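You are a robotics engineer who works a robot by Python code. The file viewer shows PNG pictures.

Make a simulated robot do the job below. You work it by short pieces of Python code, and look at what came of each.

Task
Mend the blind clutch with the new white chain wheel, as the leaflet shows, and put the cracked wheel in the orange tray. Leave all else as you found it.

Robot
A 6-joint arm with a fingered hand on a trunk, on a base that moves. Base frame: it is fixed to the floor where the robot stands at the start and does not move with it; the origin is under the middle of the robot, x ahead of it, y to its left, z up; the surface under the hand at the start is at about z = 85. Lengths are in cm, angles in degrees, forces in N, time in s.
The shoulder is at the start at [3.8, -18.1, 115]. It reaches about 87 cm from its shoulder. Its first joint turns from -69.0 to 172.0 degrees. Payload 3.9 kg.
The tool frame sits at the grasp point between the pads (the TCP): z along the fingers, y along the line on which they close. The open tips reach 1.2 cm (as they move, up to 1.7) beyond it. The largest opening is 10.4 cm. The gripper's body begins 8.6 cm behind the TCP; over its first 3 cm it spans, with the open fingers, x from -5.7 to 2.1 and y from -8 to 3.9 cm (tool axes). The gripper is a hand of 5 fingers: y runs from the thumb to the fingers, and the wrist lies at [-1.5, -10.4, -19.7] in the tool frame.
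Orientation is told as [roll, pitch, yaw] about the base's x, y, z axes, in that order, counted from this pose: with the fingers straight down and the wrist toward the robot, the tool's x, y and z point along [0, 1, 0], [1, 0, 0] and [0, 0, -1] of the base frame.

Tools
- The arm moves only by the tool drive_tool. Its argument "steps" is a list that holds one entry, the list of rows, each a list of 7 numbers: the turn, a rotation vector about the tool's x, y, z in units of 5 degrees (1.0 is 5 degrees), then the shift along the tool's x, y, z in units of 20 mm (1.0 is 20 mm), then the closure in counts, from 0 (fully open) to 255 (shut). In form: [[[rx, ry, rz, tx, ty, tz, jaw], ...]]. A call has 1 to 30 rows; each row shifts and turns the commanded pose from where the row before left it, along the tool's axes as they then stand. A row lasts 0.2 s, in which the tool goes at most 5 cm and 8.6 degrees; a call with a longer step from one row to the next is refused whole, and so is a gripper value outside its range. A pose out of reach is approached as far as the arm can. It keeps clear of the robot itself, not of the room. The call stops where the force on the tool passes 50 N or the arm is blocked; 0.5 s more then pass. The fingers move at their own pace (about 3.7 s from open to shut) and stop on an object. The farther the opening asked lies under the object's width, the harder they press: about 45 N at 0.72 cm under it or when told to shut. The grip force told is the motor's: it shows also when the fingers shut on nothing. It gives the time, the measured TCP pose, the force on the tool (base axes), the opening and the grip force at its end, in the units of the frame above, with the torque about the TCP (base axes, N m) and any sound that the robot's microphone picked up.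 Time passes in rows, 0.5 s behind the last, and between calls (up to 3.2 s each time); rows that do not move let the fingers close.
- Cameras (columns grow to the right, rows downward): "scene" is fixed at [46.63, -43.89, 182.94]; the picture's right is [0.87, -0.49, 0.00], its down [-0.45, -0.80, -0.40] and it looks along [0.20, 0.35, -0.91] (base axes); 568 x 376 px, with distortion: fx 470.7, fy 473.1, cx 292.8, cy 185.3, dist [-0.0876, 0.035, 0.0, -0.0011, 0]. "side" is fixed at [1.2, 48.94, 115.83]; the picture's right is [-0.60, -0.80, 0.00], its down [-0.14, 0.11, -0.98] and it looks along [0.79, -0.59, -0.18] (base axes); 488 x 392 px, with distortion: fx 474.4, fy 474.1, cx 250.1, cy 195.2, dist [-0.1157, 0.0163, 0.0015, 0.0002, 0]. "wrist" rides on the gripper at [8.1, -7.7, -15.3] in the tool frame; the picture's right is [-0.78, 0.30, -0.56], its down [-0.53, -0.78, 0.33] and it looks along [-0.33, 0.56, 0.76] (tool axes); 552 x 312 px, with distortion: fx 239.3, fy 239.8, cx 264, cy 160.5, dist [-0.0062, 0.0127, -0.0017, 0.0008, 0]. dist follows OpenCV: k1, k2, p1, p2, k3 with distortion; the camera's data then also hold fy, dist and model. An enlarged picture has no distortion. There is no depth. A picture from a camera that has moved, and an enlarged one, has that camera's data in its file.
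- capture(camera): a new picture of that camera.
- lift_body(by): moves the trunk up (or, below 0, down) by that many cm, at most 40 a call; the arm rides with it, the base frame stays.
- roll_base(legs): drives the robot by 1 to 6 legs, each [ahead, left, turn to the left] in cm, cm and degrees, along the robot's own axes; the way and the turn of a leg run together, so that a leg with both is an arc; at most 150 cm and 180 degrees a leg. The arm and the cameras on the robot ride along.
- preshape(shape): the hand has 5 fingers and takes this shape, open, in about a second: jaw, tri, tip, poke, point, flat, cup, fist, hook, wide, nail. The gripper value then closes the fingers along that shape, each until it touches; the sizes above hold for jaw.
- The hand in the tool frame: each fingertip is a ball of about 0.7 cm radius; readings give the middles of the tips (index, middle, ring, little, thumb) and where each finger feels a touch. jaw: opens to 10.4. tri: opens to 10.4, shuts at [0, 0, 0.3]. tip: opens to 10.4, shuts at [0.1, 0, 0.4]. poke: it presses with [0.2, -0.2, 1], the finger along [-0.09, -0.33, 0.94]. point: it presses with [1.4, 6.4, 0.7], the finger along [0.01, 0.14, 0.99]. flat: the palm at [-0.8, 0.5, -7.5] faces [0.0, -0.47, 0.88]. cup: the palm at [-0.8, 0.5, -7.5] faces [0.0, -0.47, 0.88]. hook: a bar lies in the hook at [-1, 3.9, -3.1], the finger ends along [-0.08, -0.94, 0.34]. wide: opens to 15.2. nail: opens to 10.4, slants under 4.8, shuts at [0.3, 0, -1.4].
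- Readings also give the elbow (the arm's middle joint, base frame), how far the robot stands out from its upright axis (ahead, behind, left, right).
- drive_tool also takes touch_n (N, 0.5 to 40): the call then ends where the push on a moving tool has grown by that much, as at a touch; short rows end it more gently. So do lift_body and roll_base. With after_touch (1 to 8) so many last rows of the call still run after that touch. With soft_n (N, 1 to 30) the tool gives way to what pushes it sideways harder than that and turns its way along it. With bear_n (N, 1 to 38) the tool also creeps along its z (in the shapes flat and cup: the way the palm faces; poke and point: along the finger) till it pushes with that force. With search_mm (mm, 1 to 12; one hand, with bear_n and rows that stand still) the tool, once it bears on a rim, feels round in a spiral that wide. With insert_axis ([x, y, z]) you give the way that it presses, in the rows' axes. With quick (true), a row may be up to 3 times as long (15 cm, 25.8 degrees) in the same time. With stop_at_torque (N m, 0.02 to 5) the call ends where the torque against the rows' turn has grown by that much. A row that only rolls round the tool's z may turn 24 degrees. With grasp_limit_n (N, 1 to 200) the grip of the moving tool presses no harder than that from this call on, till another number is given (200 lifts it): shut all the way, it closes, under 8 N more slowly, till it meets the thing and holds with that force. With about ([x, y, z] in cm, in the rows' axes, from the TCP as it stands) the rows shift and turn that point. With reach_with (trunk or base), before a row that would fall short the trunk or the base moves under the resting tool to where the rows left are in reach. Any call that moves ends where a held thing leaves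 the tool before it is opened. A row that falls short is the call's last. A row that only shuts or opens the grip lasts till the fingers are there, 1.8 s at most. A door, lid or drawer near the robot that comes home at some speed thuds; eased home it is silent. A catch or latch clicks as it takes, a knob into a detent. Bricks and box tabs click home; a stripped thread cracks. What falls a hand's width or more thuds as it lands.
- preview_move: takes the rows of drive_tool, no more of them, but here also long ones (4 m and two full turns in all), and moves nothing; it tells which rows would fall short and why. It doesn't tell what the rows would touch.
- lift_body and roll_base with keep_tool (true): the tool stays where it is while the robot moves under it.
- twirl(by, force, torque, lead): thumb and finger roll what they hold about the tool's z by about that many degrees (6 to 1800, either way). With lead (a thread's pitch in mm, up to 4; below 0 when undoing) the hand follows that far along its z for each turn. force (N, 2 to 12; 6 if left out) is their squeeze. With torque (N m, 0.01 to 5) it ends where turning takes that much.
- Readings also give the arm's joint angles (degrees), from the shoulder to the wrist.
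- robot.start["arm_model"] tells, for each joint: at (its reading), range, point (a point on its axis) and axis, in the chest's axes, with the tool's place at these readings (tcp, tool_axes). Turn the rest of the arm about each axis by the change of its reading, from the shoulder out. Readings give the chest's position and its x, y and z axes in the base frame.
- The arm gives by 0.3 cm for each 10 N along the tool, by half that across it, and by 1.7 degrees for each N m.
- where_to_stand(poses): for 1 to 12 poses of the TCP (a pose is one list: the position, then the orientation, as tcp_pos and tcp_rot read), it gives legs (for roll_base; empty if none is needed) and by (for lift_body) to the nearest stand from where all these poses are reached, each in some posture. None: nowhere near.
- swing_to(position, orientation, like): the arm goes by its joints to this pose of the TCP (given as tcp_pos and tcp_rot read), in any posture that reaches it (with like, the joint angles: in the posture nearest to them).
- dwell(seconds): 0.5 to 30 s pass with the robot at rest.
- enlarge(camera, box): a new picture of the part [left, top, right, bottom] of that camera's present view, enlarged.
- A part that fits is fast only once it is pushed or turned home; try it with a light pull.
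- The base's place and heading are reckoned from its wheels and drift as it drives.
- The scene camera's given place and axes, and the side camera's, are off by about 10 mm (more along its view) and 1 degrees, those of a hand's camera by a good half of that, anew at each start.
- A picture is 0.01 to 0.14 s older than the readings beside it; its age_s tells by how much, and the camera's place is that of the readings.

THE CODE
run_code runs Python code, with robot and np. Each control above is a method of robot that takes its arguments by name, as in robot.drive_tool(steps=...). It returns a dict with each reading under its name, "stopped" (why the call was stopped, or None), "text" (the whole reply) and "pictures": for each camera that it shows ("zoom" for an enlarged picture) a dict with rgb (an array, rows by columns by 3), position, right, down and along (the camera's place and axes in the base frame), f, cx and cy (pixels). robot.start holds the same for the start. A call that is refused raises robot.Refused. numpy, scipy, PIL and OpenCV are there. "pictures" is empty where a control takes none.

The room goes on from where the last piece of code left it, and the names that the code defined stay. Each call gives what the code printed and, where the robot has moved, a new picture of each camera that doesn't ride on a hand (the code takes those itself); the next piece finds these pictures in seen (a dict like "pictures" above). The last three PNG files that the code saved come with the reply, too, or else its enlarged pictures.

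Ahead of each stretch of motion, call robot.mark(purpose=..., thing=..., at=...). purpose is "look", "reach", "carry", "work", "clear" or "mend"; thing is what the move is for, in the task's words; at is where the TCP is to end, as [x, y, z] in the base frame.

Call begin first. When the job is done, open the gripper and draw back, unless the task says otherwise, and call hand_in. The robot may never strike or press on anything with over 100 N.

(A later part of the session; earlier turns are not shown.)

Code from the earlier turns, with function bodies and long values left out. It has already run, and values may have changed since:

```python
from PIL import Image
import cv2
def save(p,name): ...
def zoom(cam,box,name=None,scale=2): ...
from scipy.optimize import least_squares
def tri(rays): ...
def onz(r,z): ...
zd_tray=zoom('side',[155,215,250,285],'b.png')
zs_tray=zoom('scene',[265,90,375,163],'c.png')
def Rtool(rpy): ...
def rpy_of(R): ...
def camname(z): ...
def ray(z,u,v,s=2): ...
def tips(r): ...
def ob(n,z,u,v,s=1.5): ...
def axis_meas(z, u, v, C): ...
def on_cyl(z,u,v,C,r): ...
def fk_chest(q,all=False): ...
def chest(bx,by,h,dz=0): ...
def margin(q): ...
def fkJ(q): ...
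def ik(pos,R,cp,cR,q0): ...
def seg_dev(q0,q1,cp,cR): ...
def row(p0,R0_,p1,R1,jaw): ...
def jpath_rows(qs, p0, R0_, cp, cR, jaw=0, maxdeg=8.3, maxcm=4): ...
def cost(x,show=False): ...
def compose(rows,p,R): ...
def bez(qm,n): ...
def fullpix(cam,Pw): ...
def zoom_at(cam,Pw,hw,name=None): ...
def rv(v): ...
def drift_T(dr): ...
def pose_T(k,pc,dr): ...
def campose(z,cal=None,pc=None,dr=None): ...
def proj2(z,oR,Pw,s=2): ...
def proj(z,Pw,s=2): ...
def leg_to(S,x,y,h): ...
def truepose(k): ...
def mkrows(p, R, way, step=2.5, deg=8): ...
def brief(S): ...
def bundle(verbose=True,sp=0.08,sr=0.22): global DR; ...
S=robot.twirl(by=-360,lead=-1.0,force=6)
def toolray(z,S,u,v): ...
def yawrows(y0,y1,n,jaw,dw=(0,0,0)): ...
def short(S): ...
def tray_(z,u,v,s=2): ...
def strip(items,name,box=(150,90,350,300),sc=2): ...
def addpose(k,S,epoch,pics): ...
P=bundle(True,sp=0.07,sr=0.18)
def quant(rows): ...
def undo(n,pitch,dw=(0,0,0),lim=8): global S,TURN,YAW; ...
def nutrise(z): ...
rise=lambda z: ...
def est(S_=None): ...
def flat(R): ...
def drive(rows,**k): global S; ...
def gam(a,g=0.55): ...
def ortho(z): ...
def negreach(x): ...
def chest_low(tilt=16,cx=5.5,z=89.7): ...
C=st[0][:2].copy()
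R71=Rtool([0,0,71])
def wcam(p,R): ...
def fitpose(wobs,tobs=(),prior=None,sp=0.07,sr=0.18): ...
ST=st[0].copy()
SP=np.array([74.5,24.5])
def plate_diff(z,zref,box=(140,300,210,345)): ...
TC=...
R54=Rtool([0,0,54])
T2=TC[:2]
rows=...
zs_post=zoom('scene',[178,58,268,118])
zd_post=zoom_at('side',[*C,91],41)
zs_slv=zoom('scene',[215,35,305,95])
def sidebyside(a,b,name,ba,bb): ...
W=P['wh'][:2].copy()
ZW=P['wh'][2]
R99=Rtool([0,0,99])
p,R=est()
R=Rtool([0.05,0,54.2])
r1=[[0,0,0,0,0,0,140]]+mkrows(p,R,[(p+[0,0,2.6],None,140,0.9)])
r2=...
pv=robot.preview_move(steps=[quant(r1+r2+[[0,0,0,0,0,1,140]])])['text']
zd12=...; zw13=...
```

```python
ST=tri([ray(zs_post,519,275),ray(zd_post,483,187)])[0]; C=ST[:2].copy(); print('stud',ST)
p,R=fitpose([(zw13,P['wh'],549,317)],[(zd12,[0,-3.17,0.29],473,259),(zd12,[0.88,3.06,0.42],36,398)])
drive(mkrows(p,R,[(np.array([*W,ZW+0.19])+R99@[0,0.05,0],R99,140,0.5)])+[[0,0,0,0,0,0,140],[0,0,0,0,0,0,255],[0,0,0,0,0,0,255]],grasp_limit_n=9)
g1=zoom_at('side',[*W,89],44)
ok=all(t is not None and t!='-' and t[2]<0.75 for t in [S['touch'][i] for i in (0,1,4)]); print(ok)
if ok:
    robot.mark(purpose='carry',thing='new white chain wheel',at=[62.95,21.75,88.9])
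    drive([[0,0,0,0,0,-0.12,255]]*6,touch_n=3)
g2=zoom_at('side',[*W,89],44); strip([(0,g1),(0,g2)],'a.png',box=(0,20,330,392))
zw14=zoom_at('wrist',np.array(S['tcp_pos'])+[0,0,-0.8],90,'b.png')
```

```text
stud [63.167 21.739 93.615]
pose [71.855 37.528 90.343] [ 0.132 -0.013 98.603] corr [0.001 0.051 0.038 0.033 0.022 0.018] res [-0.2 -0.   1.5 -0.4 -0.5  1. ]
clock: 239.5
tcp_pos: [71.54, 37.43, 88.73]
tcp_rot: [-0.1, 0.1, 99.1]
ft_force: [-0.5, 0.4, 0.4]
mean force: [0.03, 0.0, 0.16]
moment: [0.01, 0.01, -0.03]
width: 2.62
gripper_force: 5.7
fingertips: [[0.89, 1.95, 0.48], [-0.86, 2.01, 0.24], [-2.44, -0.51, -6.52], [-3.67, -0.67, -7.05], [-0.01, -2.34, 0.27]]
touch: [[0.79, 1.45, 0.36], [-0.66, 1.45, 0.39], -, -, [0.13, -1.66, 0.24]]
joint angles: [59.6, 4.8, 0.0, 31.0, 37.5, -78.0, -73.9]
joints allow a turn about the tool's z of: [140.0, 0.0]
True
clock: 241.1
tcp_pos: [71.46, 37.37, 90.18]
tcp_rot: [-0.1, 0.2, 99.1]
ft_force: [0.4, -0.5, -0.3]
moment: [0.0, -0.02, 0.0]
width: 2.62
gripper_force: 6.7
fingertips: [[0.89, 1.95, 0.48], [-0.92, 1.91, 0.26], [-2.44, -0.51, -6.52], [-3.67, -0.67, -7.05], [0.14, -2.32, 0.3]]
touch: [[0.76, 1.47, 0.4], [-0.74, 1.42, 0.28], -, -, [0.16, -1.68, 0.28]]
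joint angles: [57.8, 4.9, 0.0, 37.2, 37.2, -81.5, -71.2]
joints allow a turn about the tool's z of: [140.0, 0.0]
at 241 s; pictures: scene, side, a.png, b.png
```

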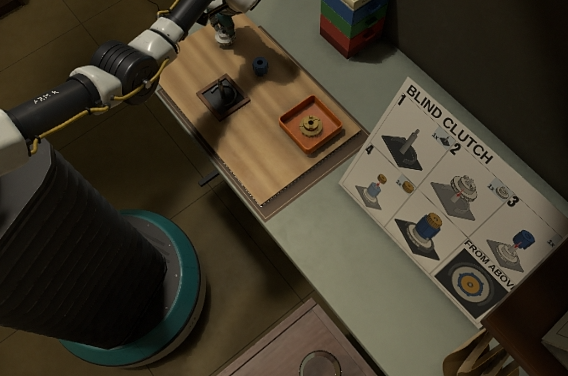

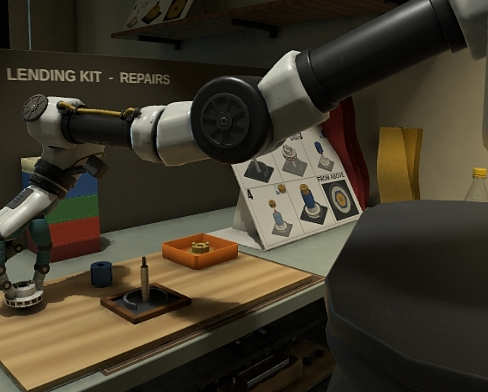

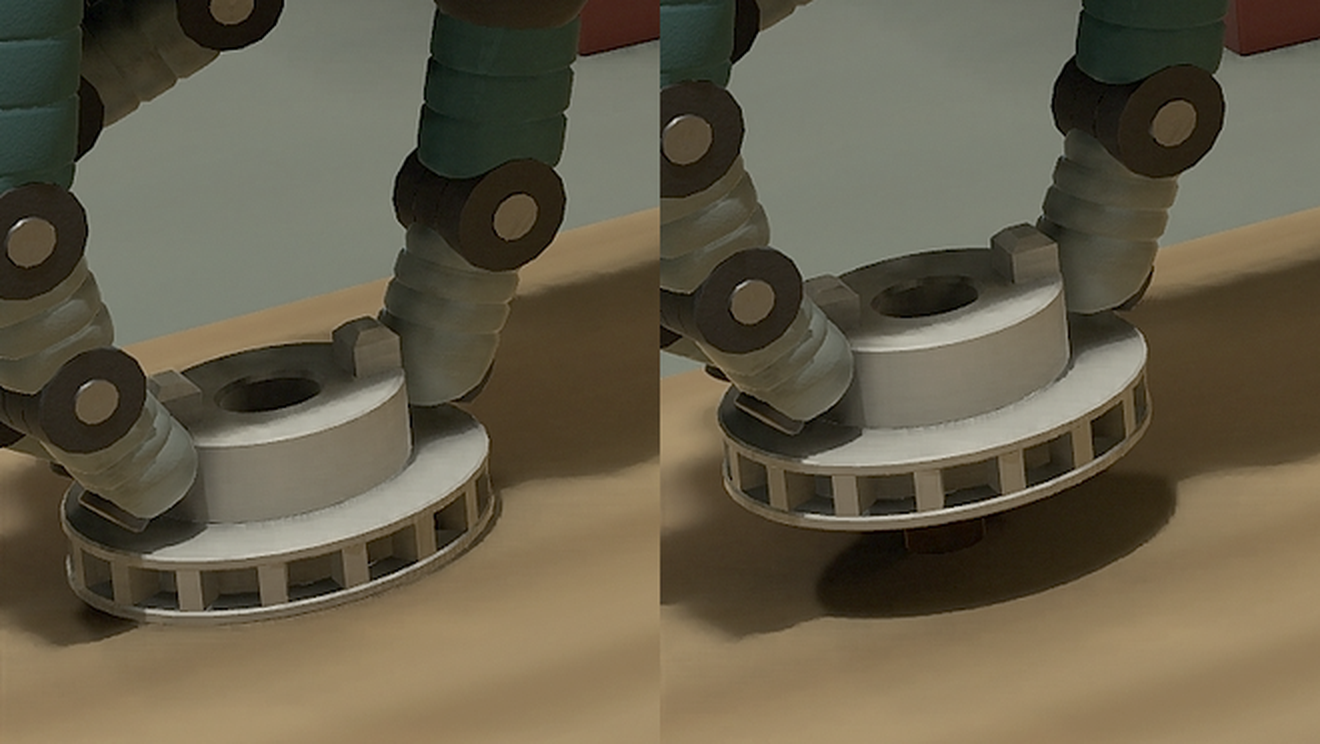

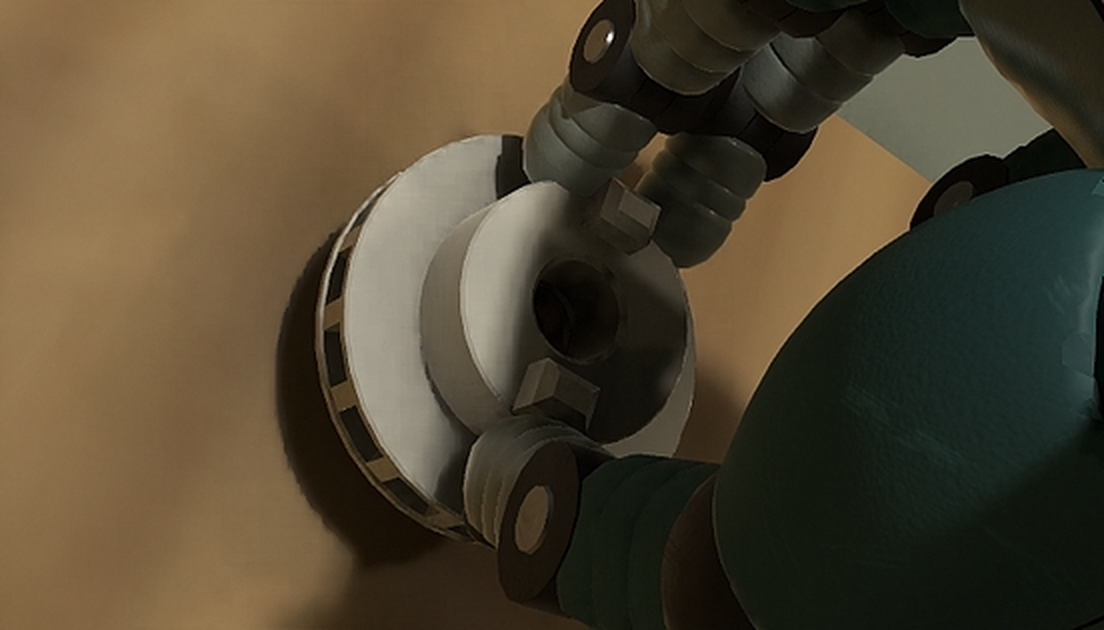

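```python
p,R=est(); R=Rtool([-0.05,0.1,99.05])
drive(mkrows(p,R,[(p+[0,0,1.2],None,255,0.6),(p+[-1.0,-1.8,3.8],R99,255,1.2),([66.5,27.8,96.7],R99,255,1.6),([*(C+[0.5,0.9]),96.8],R99,255,1.5),([*C,96.55],R99,255,0.6)]))
hd=zoom_at('side',[*C,94],44,'a.png')
hw=zoom_at('wrist',[*C,93],110,'b.png')
hs=zoom_at('scene',[*C,94],46,'c.png')
print({n:proj(hw,P[n]).round(0).tolist() for n in ('A','C','D','wh')})
```

```text
clock: 245.8
tcp_pos: [63.17, 21.66, 96.34]
tcp_rot: [0.2, -0.2, 99.3]
ft_force: [-1.1, 0.9, 0.0]
moment: [0.0, 0.0, 0.04]
width: 2.62
gripper_force: 6.5
fingertips: [[0.82, 2.06, 0.37], [-0.74, 1.83, 0.34], [-2.56, -0.41, -6.48], [-3.67, -0.67, -7.05], [0.14, -2.32, 0.3]]
touch: [[0.76, 1.51, 0.34], [-0.75, 1.3, 0.34], -, -, [0.19, -1.68, 0.31]]
joint angles: [25.7, 26.5, 0.0, 100.3, 61.6, -101.8, -47.2]
joints allow a turn about the tool's z of: [160.0, -20.0]
{'A': [652.0, 255.0], 'C': [75.0, 503.0], 'D': [328.0, 58.0], 'wh': [930.0, 86.0]}
at 246 s; pictures: scene, side, a.png, b.png, c.png
```

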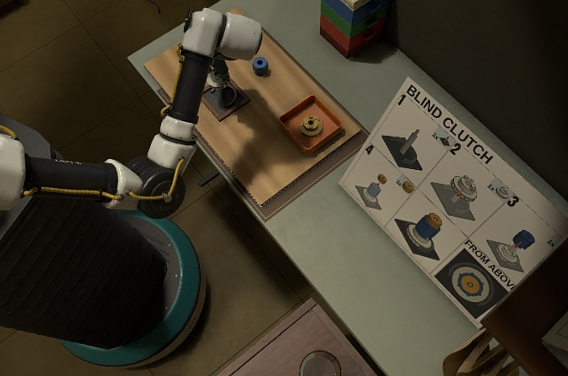

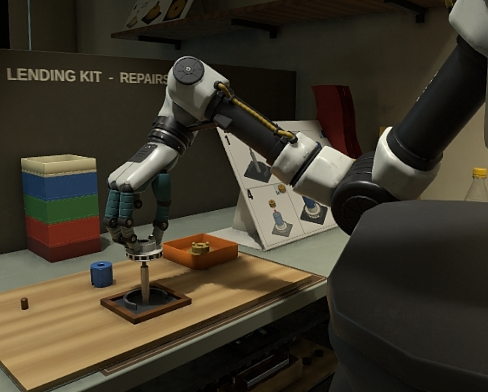

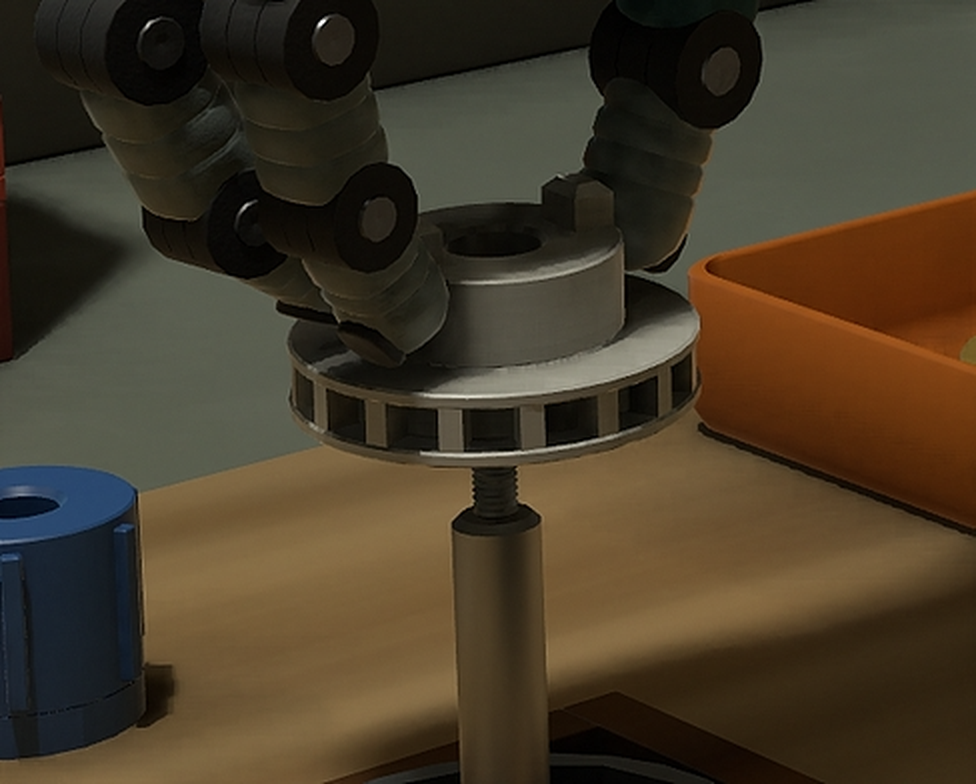

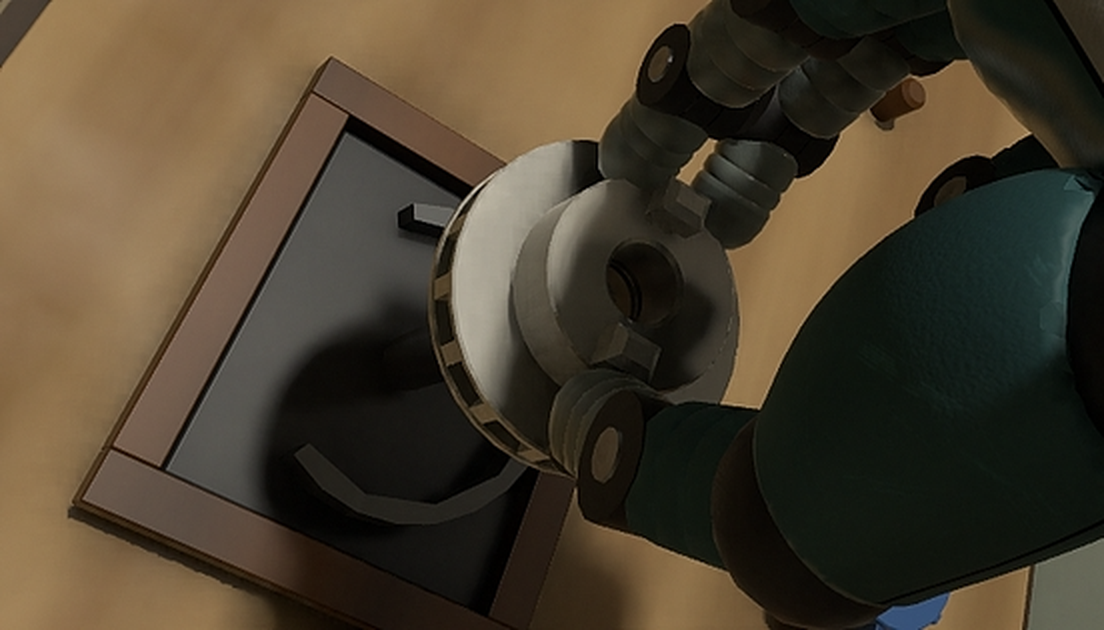

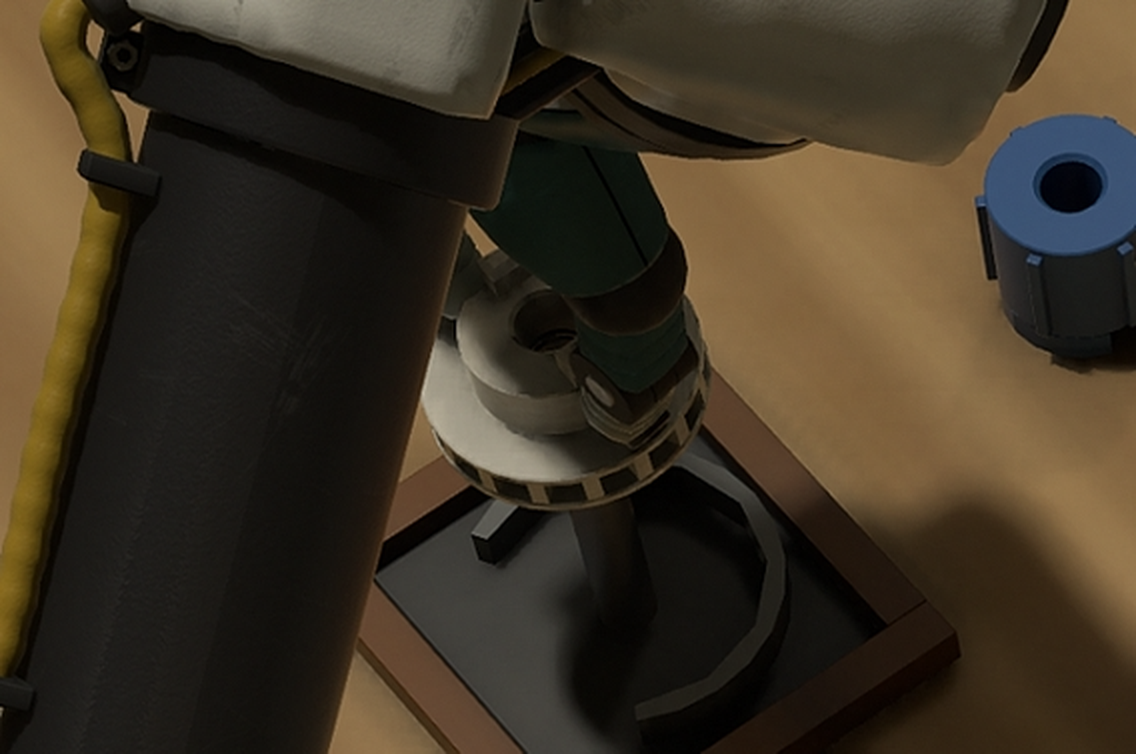

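```python
TH=np.linspace(0,2*np.pi,721)
def circ(c,R,r,h): return c+np.stack([r*np.cos(TH),r*np.sin(TH),np.full_like(TH,h)],1)@R.T
def cdist(uv,pt):
    i=np.argmin(((uv[:-1]-pt)**2).sum(1)); t=uv[i+1]-uv[i-1 if i else -2]; n=np.array([t[1],-t[0]]); n/=np.linalg.norm(n); return (pt-uv[i])@n,n
from scipy.ndimage import map_coordinates,gaussian_filter1d
def refine(z,pt,n,w=3.0):
    ts=np.arange(-w-4,w+4.01,0.25); t=np.array([-n[1],n[0]]); prof=0
    for k in (-4,-2,0,2,4):
        q=(pt+ts[:,None]*n+k*t+0.5)/2-0.5
        prof=prof+np.stack([map_coordinates(z['rgb'][...,c].astype(float),[q[:,1],q[:,0]],order=1) for c in range(3)],1)
    g=np.linalg.norm(gaussian_filter1d(prof,3,axis=0,order=1),axis=1); g[np.abs(ts)>w]=0
    return pt+ts[np.argmax(g)]*n
def fitpart(items,c0,st=10,draw=None,r0=(0,0)):
    # items: (z,cam,r,h,[pts])
    items=[(z,cam or campose(z),r,h,[np.array(p_,float) for p_ in pts]) for z,cam,r,h,pts in items]
    def f(x):
        R=rv([x[3],x[4],0]); out=[x[3]/st,x[4]/st]
        for z,cam,r,h,pts in items:
            uv=proj2(z,cam,circ(x[:3],R,r,h)); out+=[cdist(uv,p_)[0] for p_ in pts]
        return np.array(out)
    s=least_squares(f,[*c0,*r0],loss='soft_l1',diff_step=None); R=rv([*s.x[3:],0])
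    for z,cam,r,h,pts in items:
        uv=proj2(z,cam,circ(s.x[:3],R,r,h)); pts[:]=[refine(z,p_,cdist(uv,p_)[1]) for p_ in pts]
    s=least_squares(f,s.x,loss='soft_l1'); R=rv([*s.x[3:],0])
    print('part',s.x[:3],'tilt',s.x[3:],'res',s.fun[2:].round(1))
    if draw:
        ims={}
        for z,cam,r,h,pts in items:
            im=ims.setdefault(id(z),cv2.resize(gam(z['rgb'],0.7),None,fx=2,fy=2,interpolation=cv2.INTER_CUBIC))
            for u,v in proj2(z,cam,circ(s.x[:3],R,r,h))[::8]: cv2.circle(im,(int(round(u)),int(round(v))),1,(255,0,0),-1)
        Image.fromarray(np.hstack([im[:630,230:830] for im in ims.values()])).save(draw)
    return s.x[:3],R
p,R=fitpose([(hw,P['C'],82,499),(hw,P['D'],332,57),(hw,P['A']+(P['B']-P['A'])*0,652+4,255-2)][:2],[(hd,[0.1,-2.31,0.28],637,217)])
wc=wcam(p,R)
side=[(hd,None,2.7,0,[(330,441),(400,461),(480,466),(600,454),(670,428)]),(hd,None,2.7,0.98,[(330,372),(400,391),(500,396),(600,382),(670,358),(287,342),(700,322),(660,285)]),(hd,None,1.7,2.15,[(470,204),(520,202),(500,281),(570,274),(610,258)])]
scn=[(hs,None,2.7,0,[(470,484),(520,505),(580,510),(640,491),(690,447)]),(hs,None,2.7,0.98,[(440,440),(490,471),(550,482),(600,473),(700,322)])]
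wr=[(hw,wc,2.7,0.98,[(453,300),(462,230),(500,168),(560,140),(480,390),(530,440)]),(hw,wc,1.7,2.15,[(548,280),(560,218),(610,179),(735,270),(720,345)]),(hw,wc,2.7,0,[(429,300),(445,380),(500,446)])]
c1,R1=fitpart(side+scn,[*C,94]); c2,R2=fitpart(side+wr,[*C,94]); c3,R3=fitpart(side+scn+wr,[*C,94],draw='a.png'); print(ST)
```

```text
pose [63.297 21.677 96.199] [ 0.213 -0.17  99.083] corr [-0.036 -0.07  -0.058  0.013  0.006 -0.009] res [-0.1  0.3  0.2 -0.2 -0.7 -0.9]
part [63.184 21.68  93.865] tilt [ 0.304 -2.785] res [ 0.7 -1.3  1.1  0.6  1.7 -0.6  1.  -2.7 -1.2 -0.8 -0.8 -0.6  0.5  0.1 -0.6 -0.2  0.9  1.2 -0.3  0.1  0.6  0.4 -0.4 -0.4 -0.1 -0.7 -4.3  0. ]
part [63.2   21.637 93.849] tilt [ 0.094 -2.614] res [ 0.3 -1.3  1.2  0.7  2.3 -0.7  1.1 -2.7 -1.1 -0.3 -2.7  1.4  1.6 -0.6 -0.8 -0.   1.1  1.9 -2.1 -1.4 -2.   0.5 -2.4 -1.1  0.2  0.   0.4 -0.6  3.
  2.8 -0.9 -1.3]
part [63.19  21.653 93.856] tilt [ 0.167 -2.647] res [ 0.4 -1.3  1.1  0.6  2.1 -0.7  1.  -2.8 -1.2 -0.5 -2.1  0.8  1.2 -0.4 -0.7 -0.1  1.   1.6 -0.1  0.8  1.7  1.7  1.  -0.6  0.2  0.1 -3.2  0.8 -2.2
 -1.  -1.2  1.5 -3.1 -2.1  0.2  0.6  1.5 -0.2  2.5  2.6 -1.5 -2.3]
[63.167 21.739 93.615]
at 246 s; pictures: a.png
```

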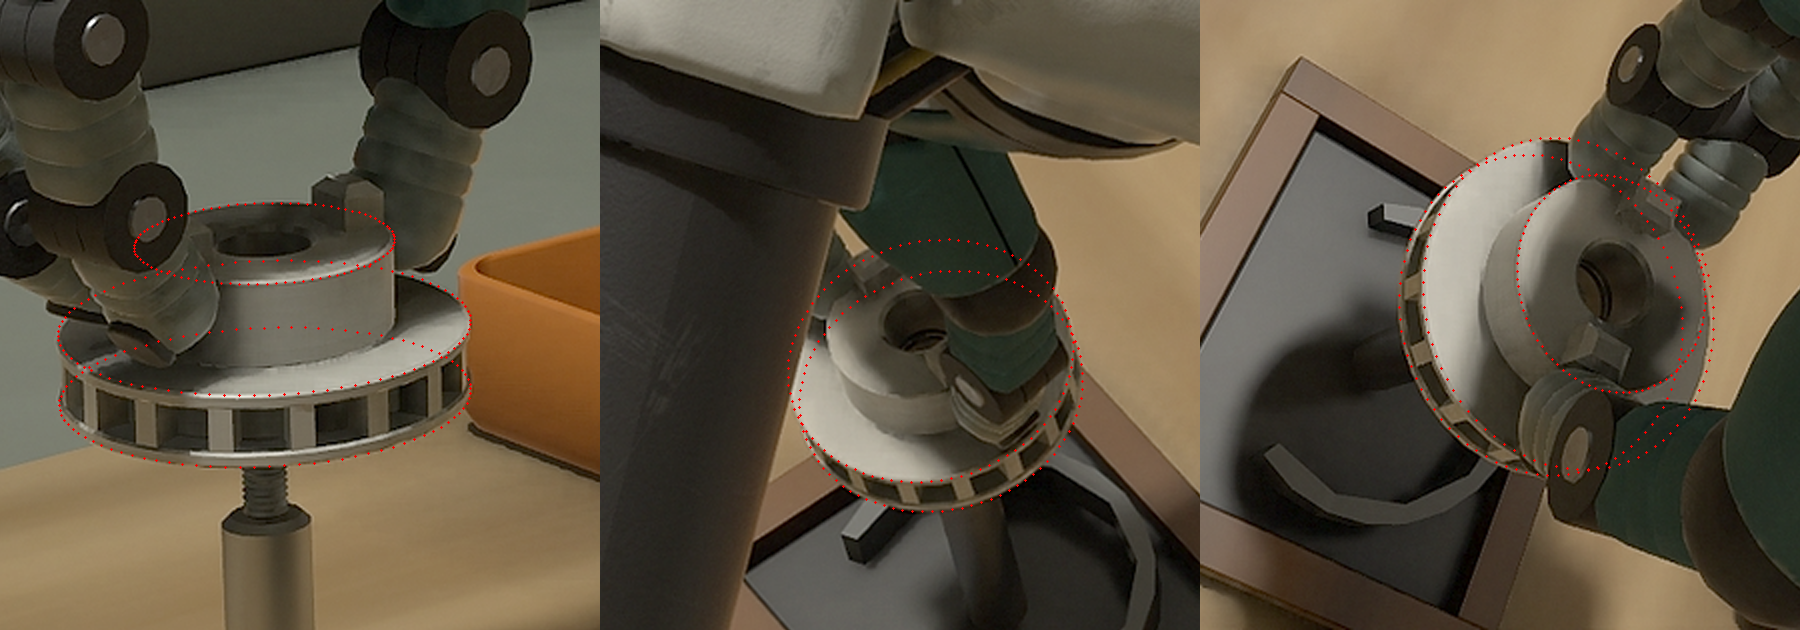

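```python
def aligned(p,R,c,Rp,ctarget,dyaw=0):
    Rc=rv([0,0,dyaw])@Rp.T; return np.array(ctarget)+Rc@(p-c),Rc@R
p1,Ra=aligned(p,R,c1,R3,[*C,93.2])
drive(mkrows(p,R,[(p1,Ra,255,0.25),(p1-[0,0,0.8],None,255,0.27),(p1-[0,0,2.3],None,255,0.2)]),touch_n=3)
hd=zoom_at('side',[*C,91],50,'a.png')
```

```text
clock: 249.0
tcp_pos: [63.13, 21.75, 93.31]
tcp_rot: [2.3, -0.5, 99.2]
ft_force: [0.0, 1.3, -0.3]
moment: [0.01, 0.01, 0.01]
width: 2.65
gripper_force: 5.9
fingertips: [[0.87, 1.94, 0.49], [-0.74, 1.83, 0.34], [-2.56, -0.41, -6.48], [-3.67, -0.67, -7.05], [0.14, -2.32, 0.3]]
touch: [[0.84, 1.45, 0.36], [-0.7, 1.41, 0.32], -, -, [0.23, -1.84, 0.28]]
joint angles: [25.2, 25.1, 0.0, 95.5, 60.8, -100.2, -50.3]
joints allow a turn about the tool's z of: [170.0, -20.0]
at 249 s; pictures: scene, side, a.png
```

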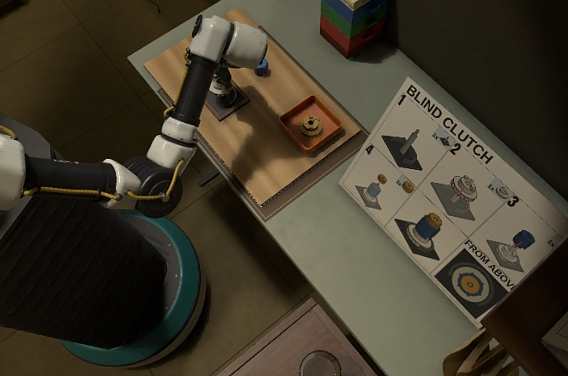

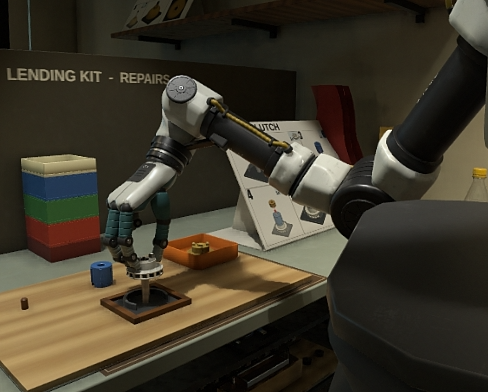

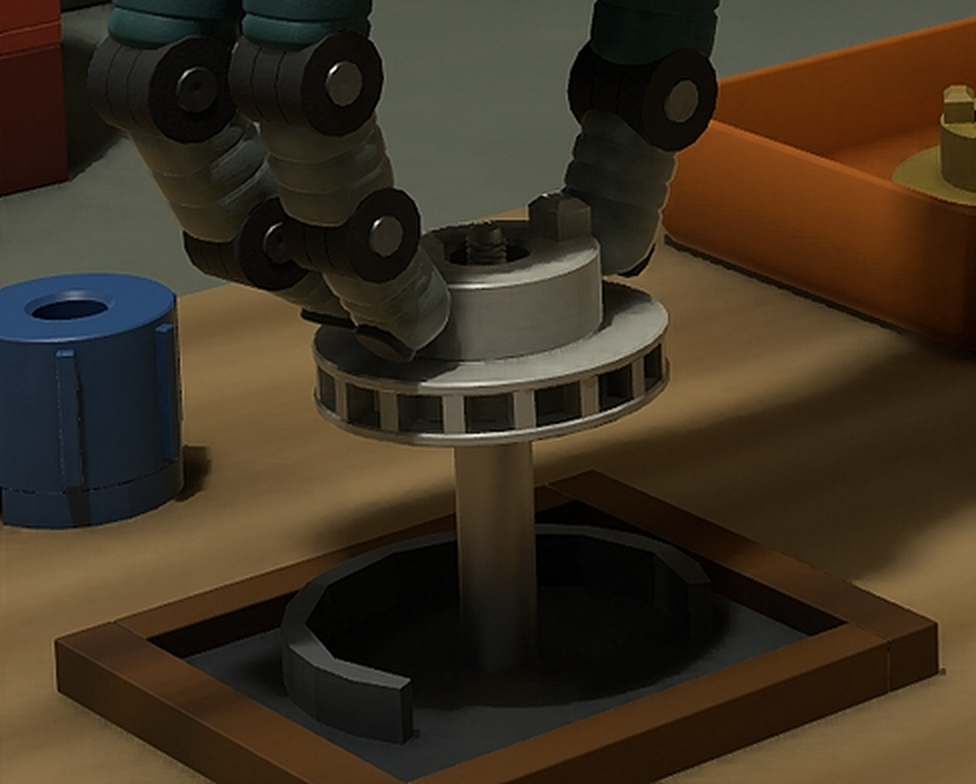

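```python
p2=p1-[0,0,2.3]
drive(mkrows(p2,Ra,[(p2+[0,0.03,-3.7],None,255,0.4),(p2+[0,0.03,-4.8],None,255,0.14)]),touch_n=3)
hd=zoom('side',[95,250,200,330],'a.png')
hw=zoom_at('wrist',[*C,88.5],90,'b.png')
```

```text
clock: 253.0
tcp_pos: [63.31, 21.8, 89.05]
tcp_rot: [2.2, -0.5, 99.2]
ft_force: [-1.1, 0.2, 0.8]
moment: [-0.03, 0.01, -0.01]
width: 2.57
gripper_force: 8.8
fingertips: [[0.9, 1.94, 0.41], [-0.8, 1.92, 0.45], [-2.56, -0.41, -6.48], [-3.67, -0.67, -7.05], [0.02, -2.17, 0.28]]
touch: [[0.84, 1.49, 0.47], [-0.73, 1.46, 0.37], -, -, [0.26, -1.7, 0.24]]
joint angles: [23.5, 22.9, 0.0, 90.1, 57.7, -96.2, -56.0]
joints allow a turn about the tool's z of: [180.0, -30.0]
stopped in row 18: the force on the tool changed by as much as was asked; the commanded pose now lies on the row's line, as far along as the tool got
at 253 s; pictures: scene, side, a.png, b.png
```

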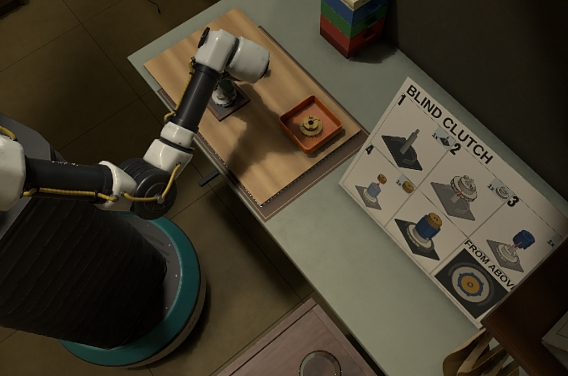

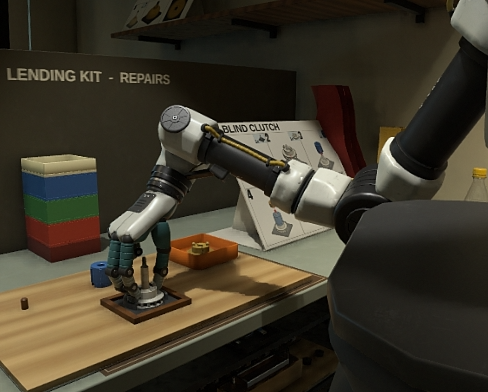

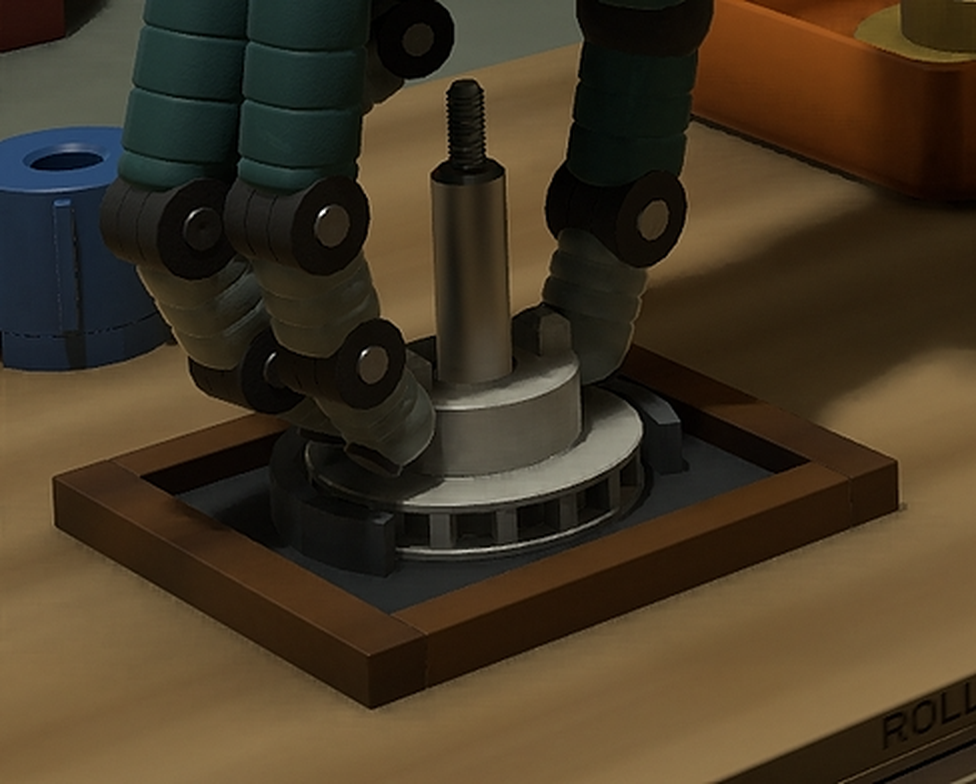

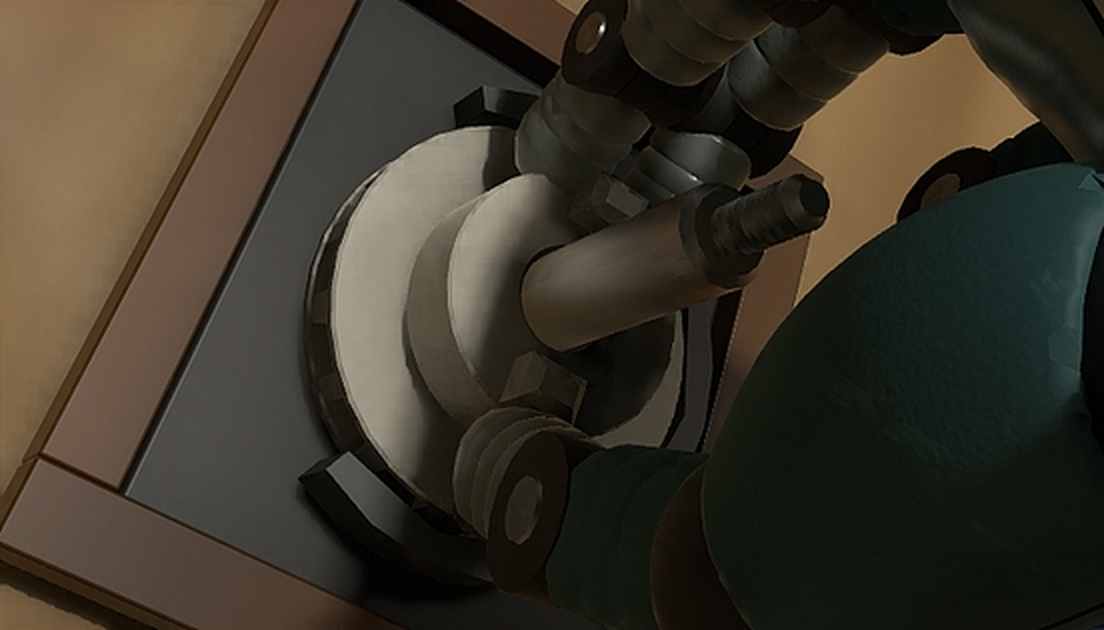

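```python
SL=tri([ray(hs,1071,184),ray(hd,65,157)]); print(SL); SL=SL[0]; SP=SL[:2]
p,R=est(); R=Rtool([2.3,-0.5,99.1])
robot.mark(purpose='clear',thing='new white chain wheel',at=[63.1,21.8,91.3])
drive([[0,0,0,0,0,0,128]]+mkrows(p,R,[(p+[0,0,2.3],R99,128,0.8)]))
robot.mark(purpose='reach',thing='blue sleeve of the blind clutch',at=[74.4,24.45,88.6])
drive(mkrows(p+[0,0,2.3],R99,[([67,22.6,92.2],Rtool([0,0,93]),128,1.4),([72.5,24,92.3],Rtool([0,0,77]),128,2),([*SP,91.2],R71,128,1.2)]))
hd=zoom_at('side',[*SP,89],42); hd2=zoom_at('side',[*C,90],42); sidebyside(hd,hd2,'a.png',(0,0,450,392),(0,0,450,392))
hw=zoom_at('wrist',[70,23.5,89],140,'b.png'); print(proj(hw,SL),proj(hw,ST),{n:proj(hw,P[n]).round(0).tolist() for n in 'ABCD'})
Image.fromarray(gam(zs_slv['rgb'],0.7)).resize((1136,754),Image.LANCZOS).save('c.png')
```

```text
(array([74.91 , 24.235, 89.529]), [0.02, 0.02])
clock: 255.2
tcp_pos: [63.17, 21.74, 91.17]
tcp_rot: [0.1, 0.3, 99.2]
ft_force: [-0.6, -0.2, -0.6]
moment: [-0.03, 0.0, 0.0]
width: 5.19
gripper_force: 0.1
fingertips: [[0.88, 3.29, 0.4], [-0.83, 3.28, 0.42], [-2.48, -0.74, -5.42], [-3.59, -0.83, -6.22], [0.02, -3.38, 0.21]]
joint angles: [23.4, 23.6, 0.0, 94.7, 57.2, -97.6, -53.5]
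joints allow a turn about the tool's z of: [170.0, -30.0]
clock: 257.5
tcp_pos: [74.79, 24.06, 91.17]
tcp_rot: [0.1, 0.3, 71.2]
ft_force: [-0.2, -0.6, -0.2]
moment: [-0.01, -0.01, -0.02]
width: 5.19
gripper_force: 0.1
fingertips: [[0.88, 3.29, 0.4], [-0.83, 3.28, 0.42], [-2.48, -0.74, -5.42], [-3.59, -0.83, -6.22], [0.02, -3.38, 0.21]]
joint angles: [37.9, 18.7, 0.0, 70.9, 40.6, -81.7, -41.9]
joints allow a turn about the tool's z of: [150.0, -30.0]
[797.085 309.607] [ 20.836 314.284] {'A': [399.0, 110.0], 'B': [370.0, 677.0], 'C': [-535.0, 865.0], 'D': [-286.0, 45.0]}
at 258 s; pictures: scene, side, a.png, b.png, c.png
```

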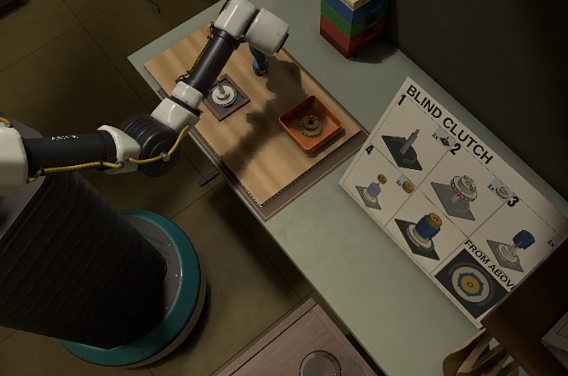

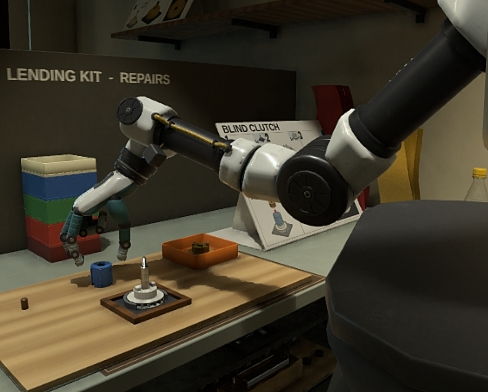

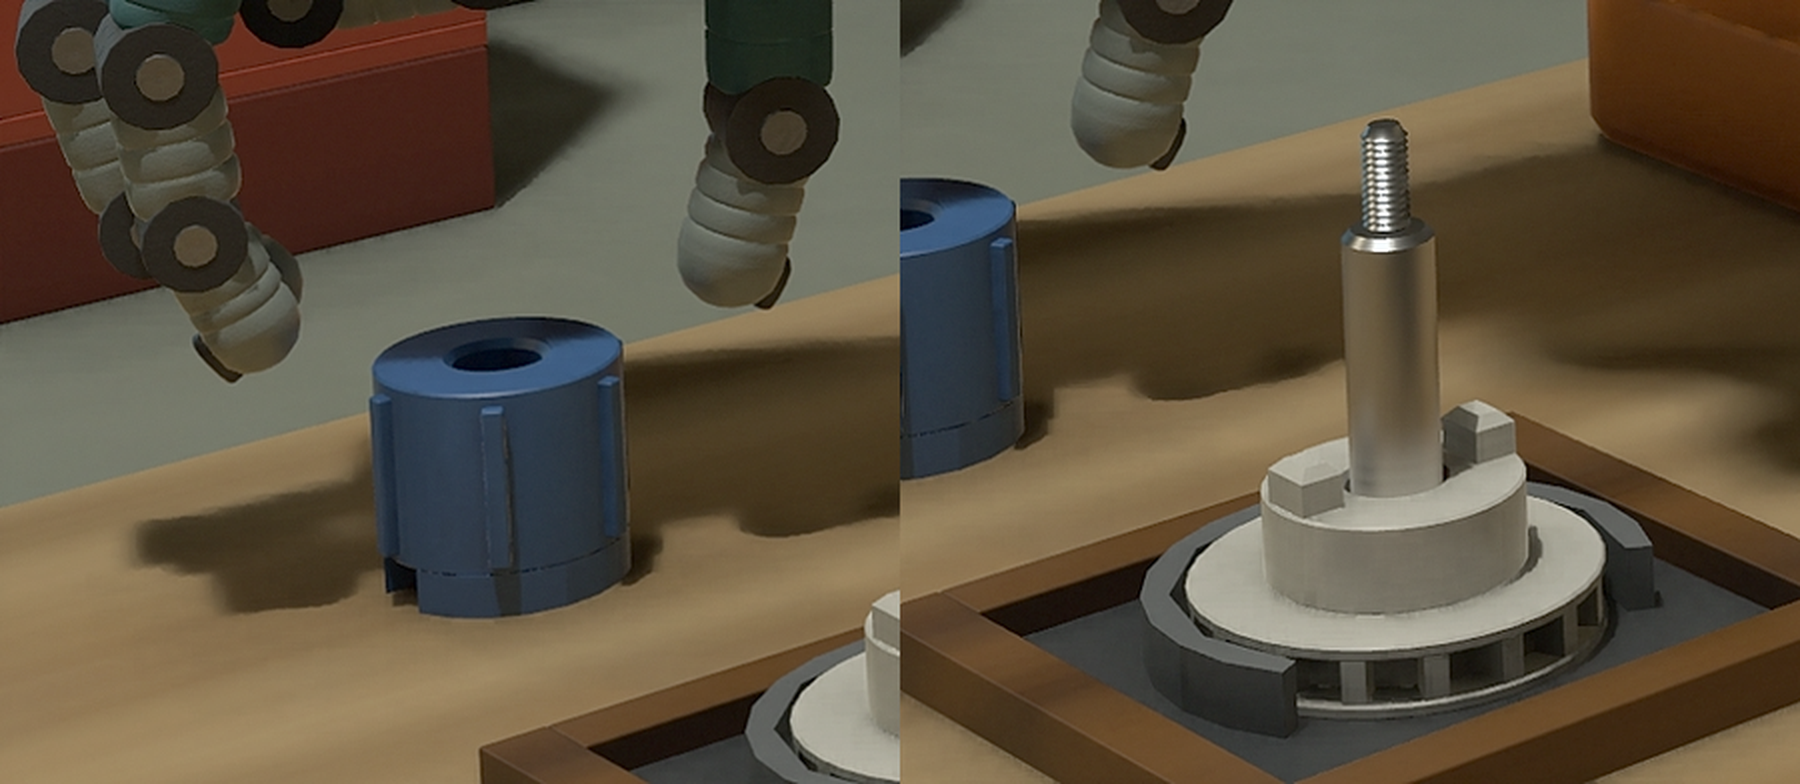

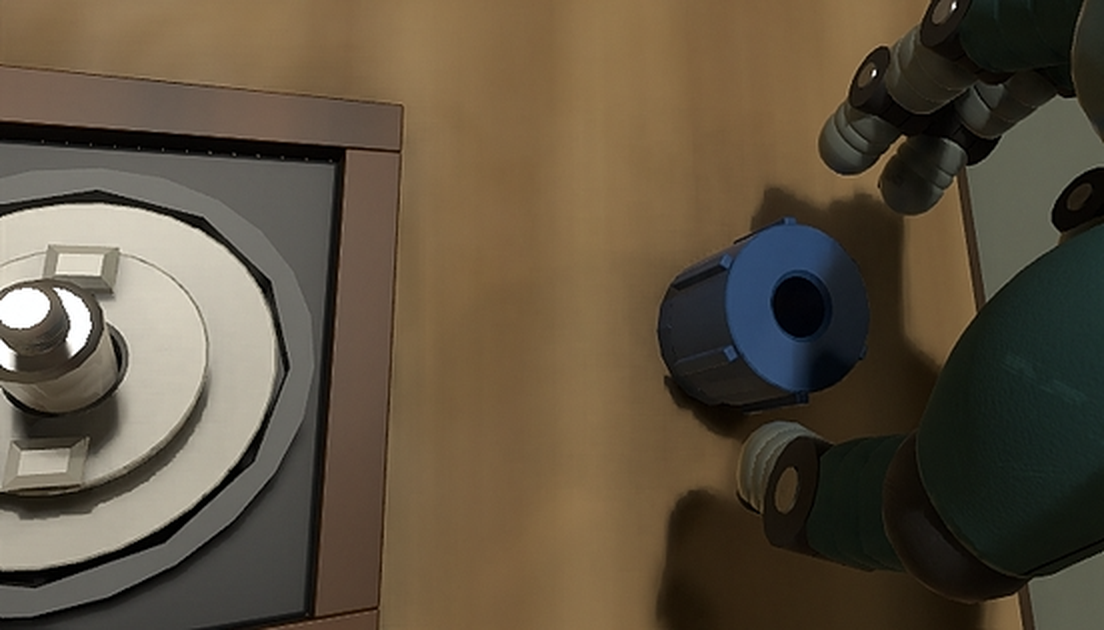

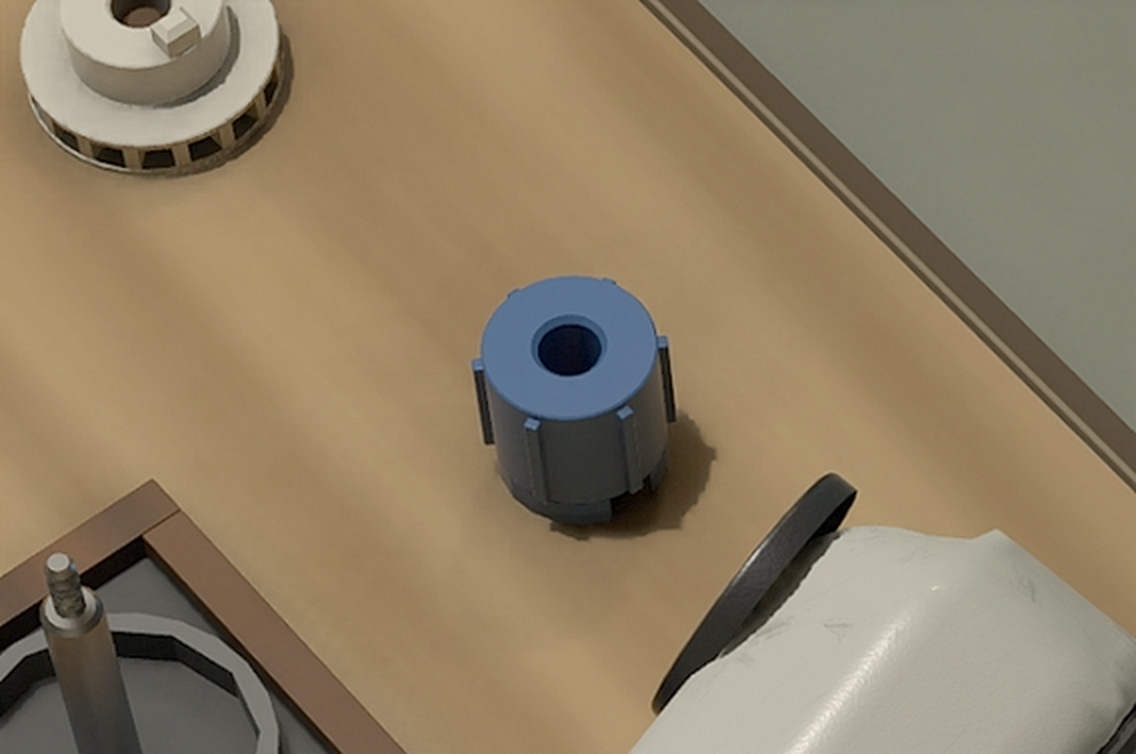

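```python
SL=tri([ray(zs_slv,569,346),ray(hd,497,354)])[0]; SP=SL[:2]; print(SL,proj(hd2,ST))
p,R=fitpose([(hw,P['A'],403,105),(hw,ST,25,308),(hw,SL,801,306)],[(hd,[0,-3.4,0.27],730,256),(hd,[0.87,3.29,0.42],253,329)]); wc=wcam(p,R)
def wray(z,cam,u,v,s=2):
    u=(u+0.5)/s-0.5; v=(v+0.5)/s-0.5; d=cam[1]@np.array([(u-z['cx'])/z['f'],(v-z['cy'])/z['f'],1]); return cam[0],d/np.linalg.norm(d)
ang=lambda d:float(np.degrees(np.arctan2(d[1],d[0])))
d1=onz(wray(hw,wc,80,264),89.35);d2=onz(wray(hw,wc,44,461),89.35); DOG=ang(d1-d2); print('dogs',d1,d2,DOG)
rb=[onz(ray(zs_slv,u,v),SL[2]-0.2) for u,v in [(477,364),(662,342),(532,425),(625,413)]]; print('ribs',ang(rb[0]-rb[1])-60,[ang(x-SL)%60+60 for x in rb]); SLOT=ang(rb[0]-rb[1])-60
Rg=Rtool([0,0,SLOT-30])
drive(mkrows(p,R,[([*SP,SL[2]-0.95],Rg,128,0.7)])+[[0,0,0,0,0,0,128],[0,0,0,0,0,0,255],[0,0,0,0,0,0,255]],grasp_limit_n=11)
if 2.5<S['width']<3.3:
    robot.mark(purpose='carry',thing='blue sleeve of the blind clutch',at=[63.0,21.75,91.2])
    p=np.array([*SP,SL[2]-0.95]); Rd=Rtool([0,0,DOG-30])
    drive(mkrows(p,Rg,[(p+[0,0,1.2],None,255,0.6),(p+[-1.3,-0.3,4.4],None,255,1.2),([68,22.8,96.7],Rd,255,1.6),([*(C+[1,0.2]),96.95],Rd,255,1.4),([*C,96.75],Rd,255,0.6)]))
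    hd=zoom_at('side',[*C,94.5],44,'a.png')
    hw=zoom_at('wrist',[*C,93],110,'b.png')
    print({n:proj(hw,P[n]).round(0).tolist() for n in ('A','C','D')})
```

```text
[74.891 24.222 89.538] [482.67  123.828]
pose [75.02  24.193 91.013] [ 0.021  0.318 70.971] corr [ 0.023  0.038 -0.157 -0.071 -0.041 -0.04 ] res [-0.1  0.3 -0.1 -0.2  0.7  0.2  0.2 -1.2  0.1 -1.4]
dogs [63.023 23.061 89.35 ] [63.389 20.442 89.35 ] 97.95373962386104
ribs 97.66953813299568 [98.04084248957832, 97.29529284230024, 98.41632661904029, 97.50734814639588]
clock: 260.7
tcp_pos: [74.78, 24.24, 88.75]
tcp_rot: [0.1, -0.1, 67.9]
ft_force: [-0.4, -0.2, -0.7]
mean force: [-0.08, -0.01, -0.14]
moment: [0.01, 0.03, 0.0]
width: 2.86
gripper_force: 11.2
fingertips: [[0.93, 1.91, 0.46], [-0.9, 2.12, 0.46], [-2.52, -0.67, -6.18], [-3.58, -0.83, -6.82], [-0.1, -2.39, 0.3]]
touch: [[0.86, 1.51, 0.37], [-0.71, 1.69, 0.35], -, -, [-0.11, -1.8, 0.3]]
joint angles: [36.0, 17.9, 0.0, 69.5, 39.0, -77.2, -40.3]
joints allow a turn about the tool's z of: [140.0, -30.0]
clock: 264.1
tcp_pos: [62.8, 21.67, 96.8]
tcp_rot: [0.0, -0.2, 68.3]
ft_force: [-0.5, -0.1, -0.8]
moment: [-0.01, -0.03, 0.01]
width: 2.86
gripper_force: 10.8
fingertips: [[0.93, 1.91, 0.46], [-0.9, 2.12, 0.46], [-2.46, -0.48, -6.53], [-3.67, -0.47, -7.14], [-0.1, -2.39, 0.3]]
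touch: [[0.94, 1.56, 0.37], [-0.68, 1.73, 0.41], -, -, [-0.07, -1.73, 0.32]]
joint angles: [17.5, 24.3, 0.0, 112.9, 43.5, -92.5, -18.5]
joints allow a turn about the tool's z of: [130.0, -50.0]
{'A': [567.0, 136.0], 'C': [204.0, 659.0], 'D': [186.0, 131.0]}
at 264 s; pictures: scene, side, a.png, b.png
```

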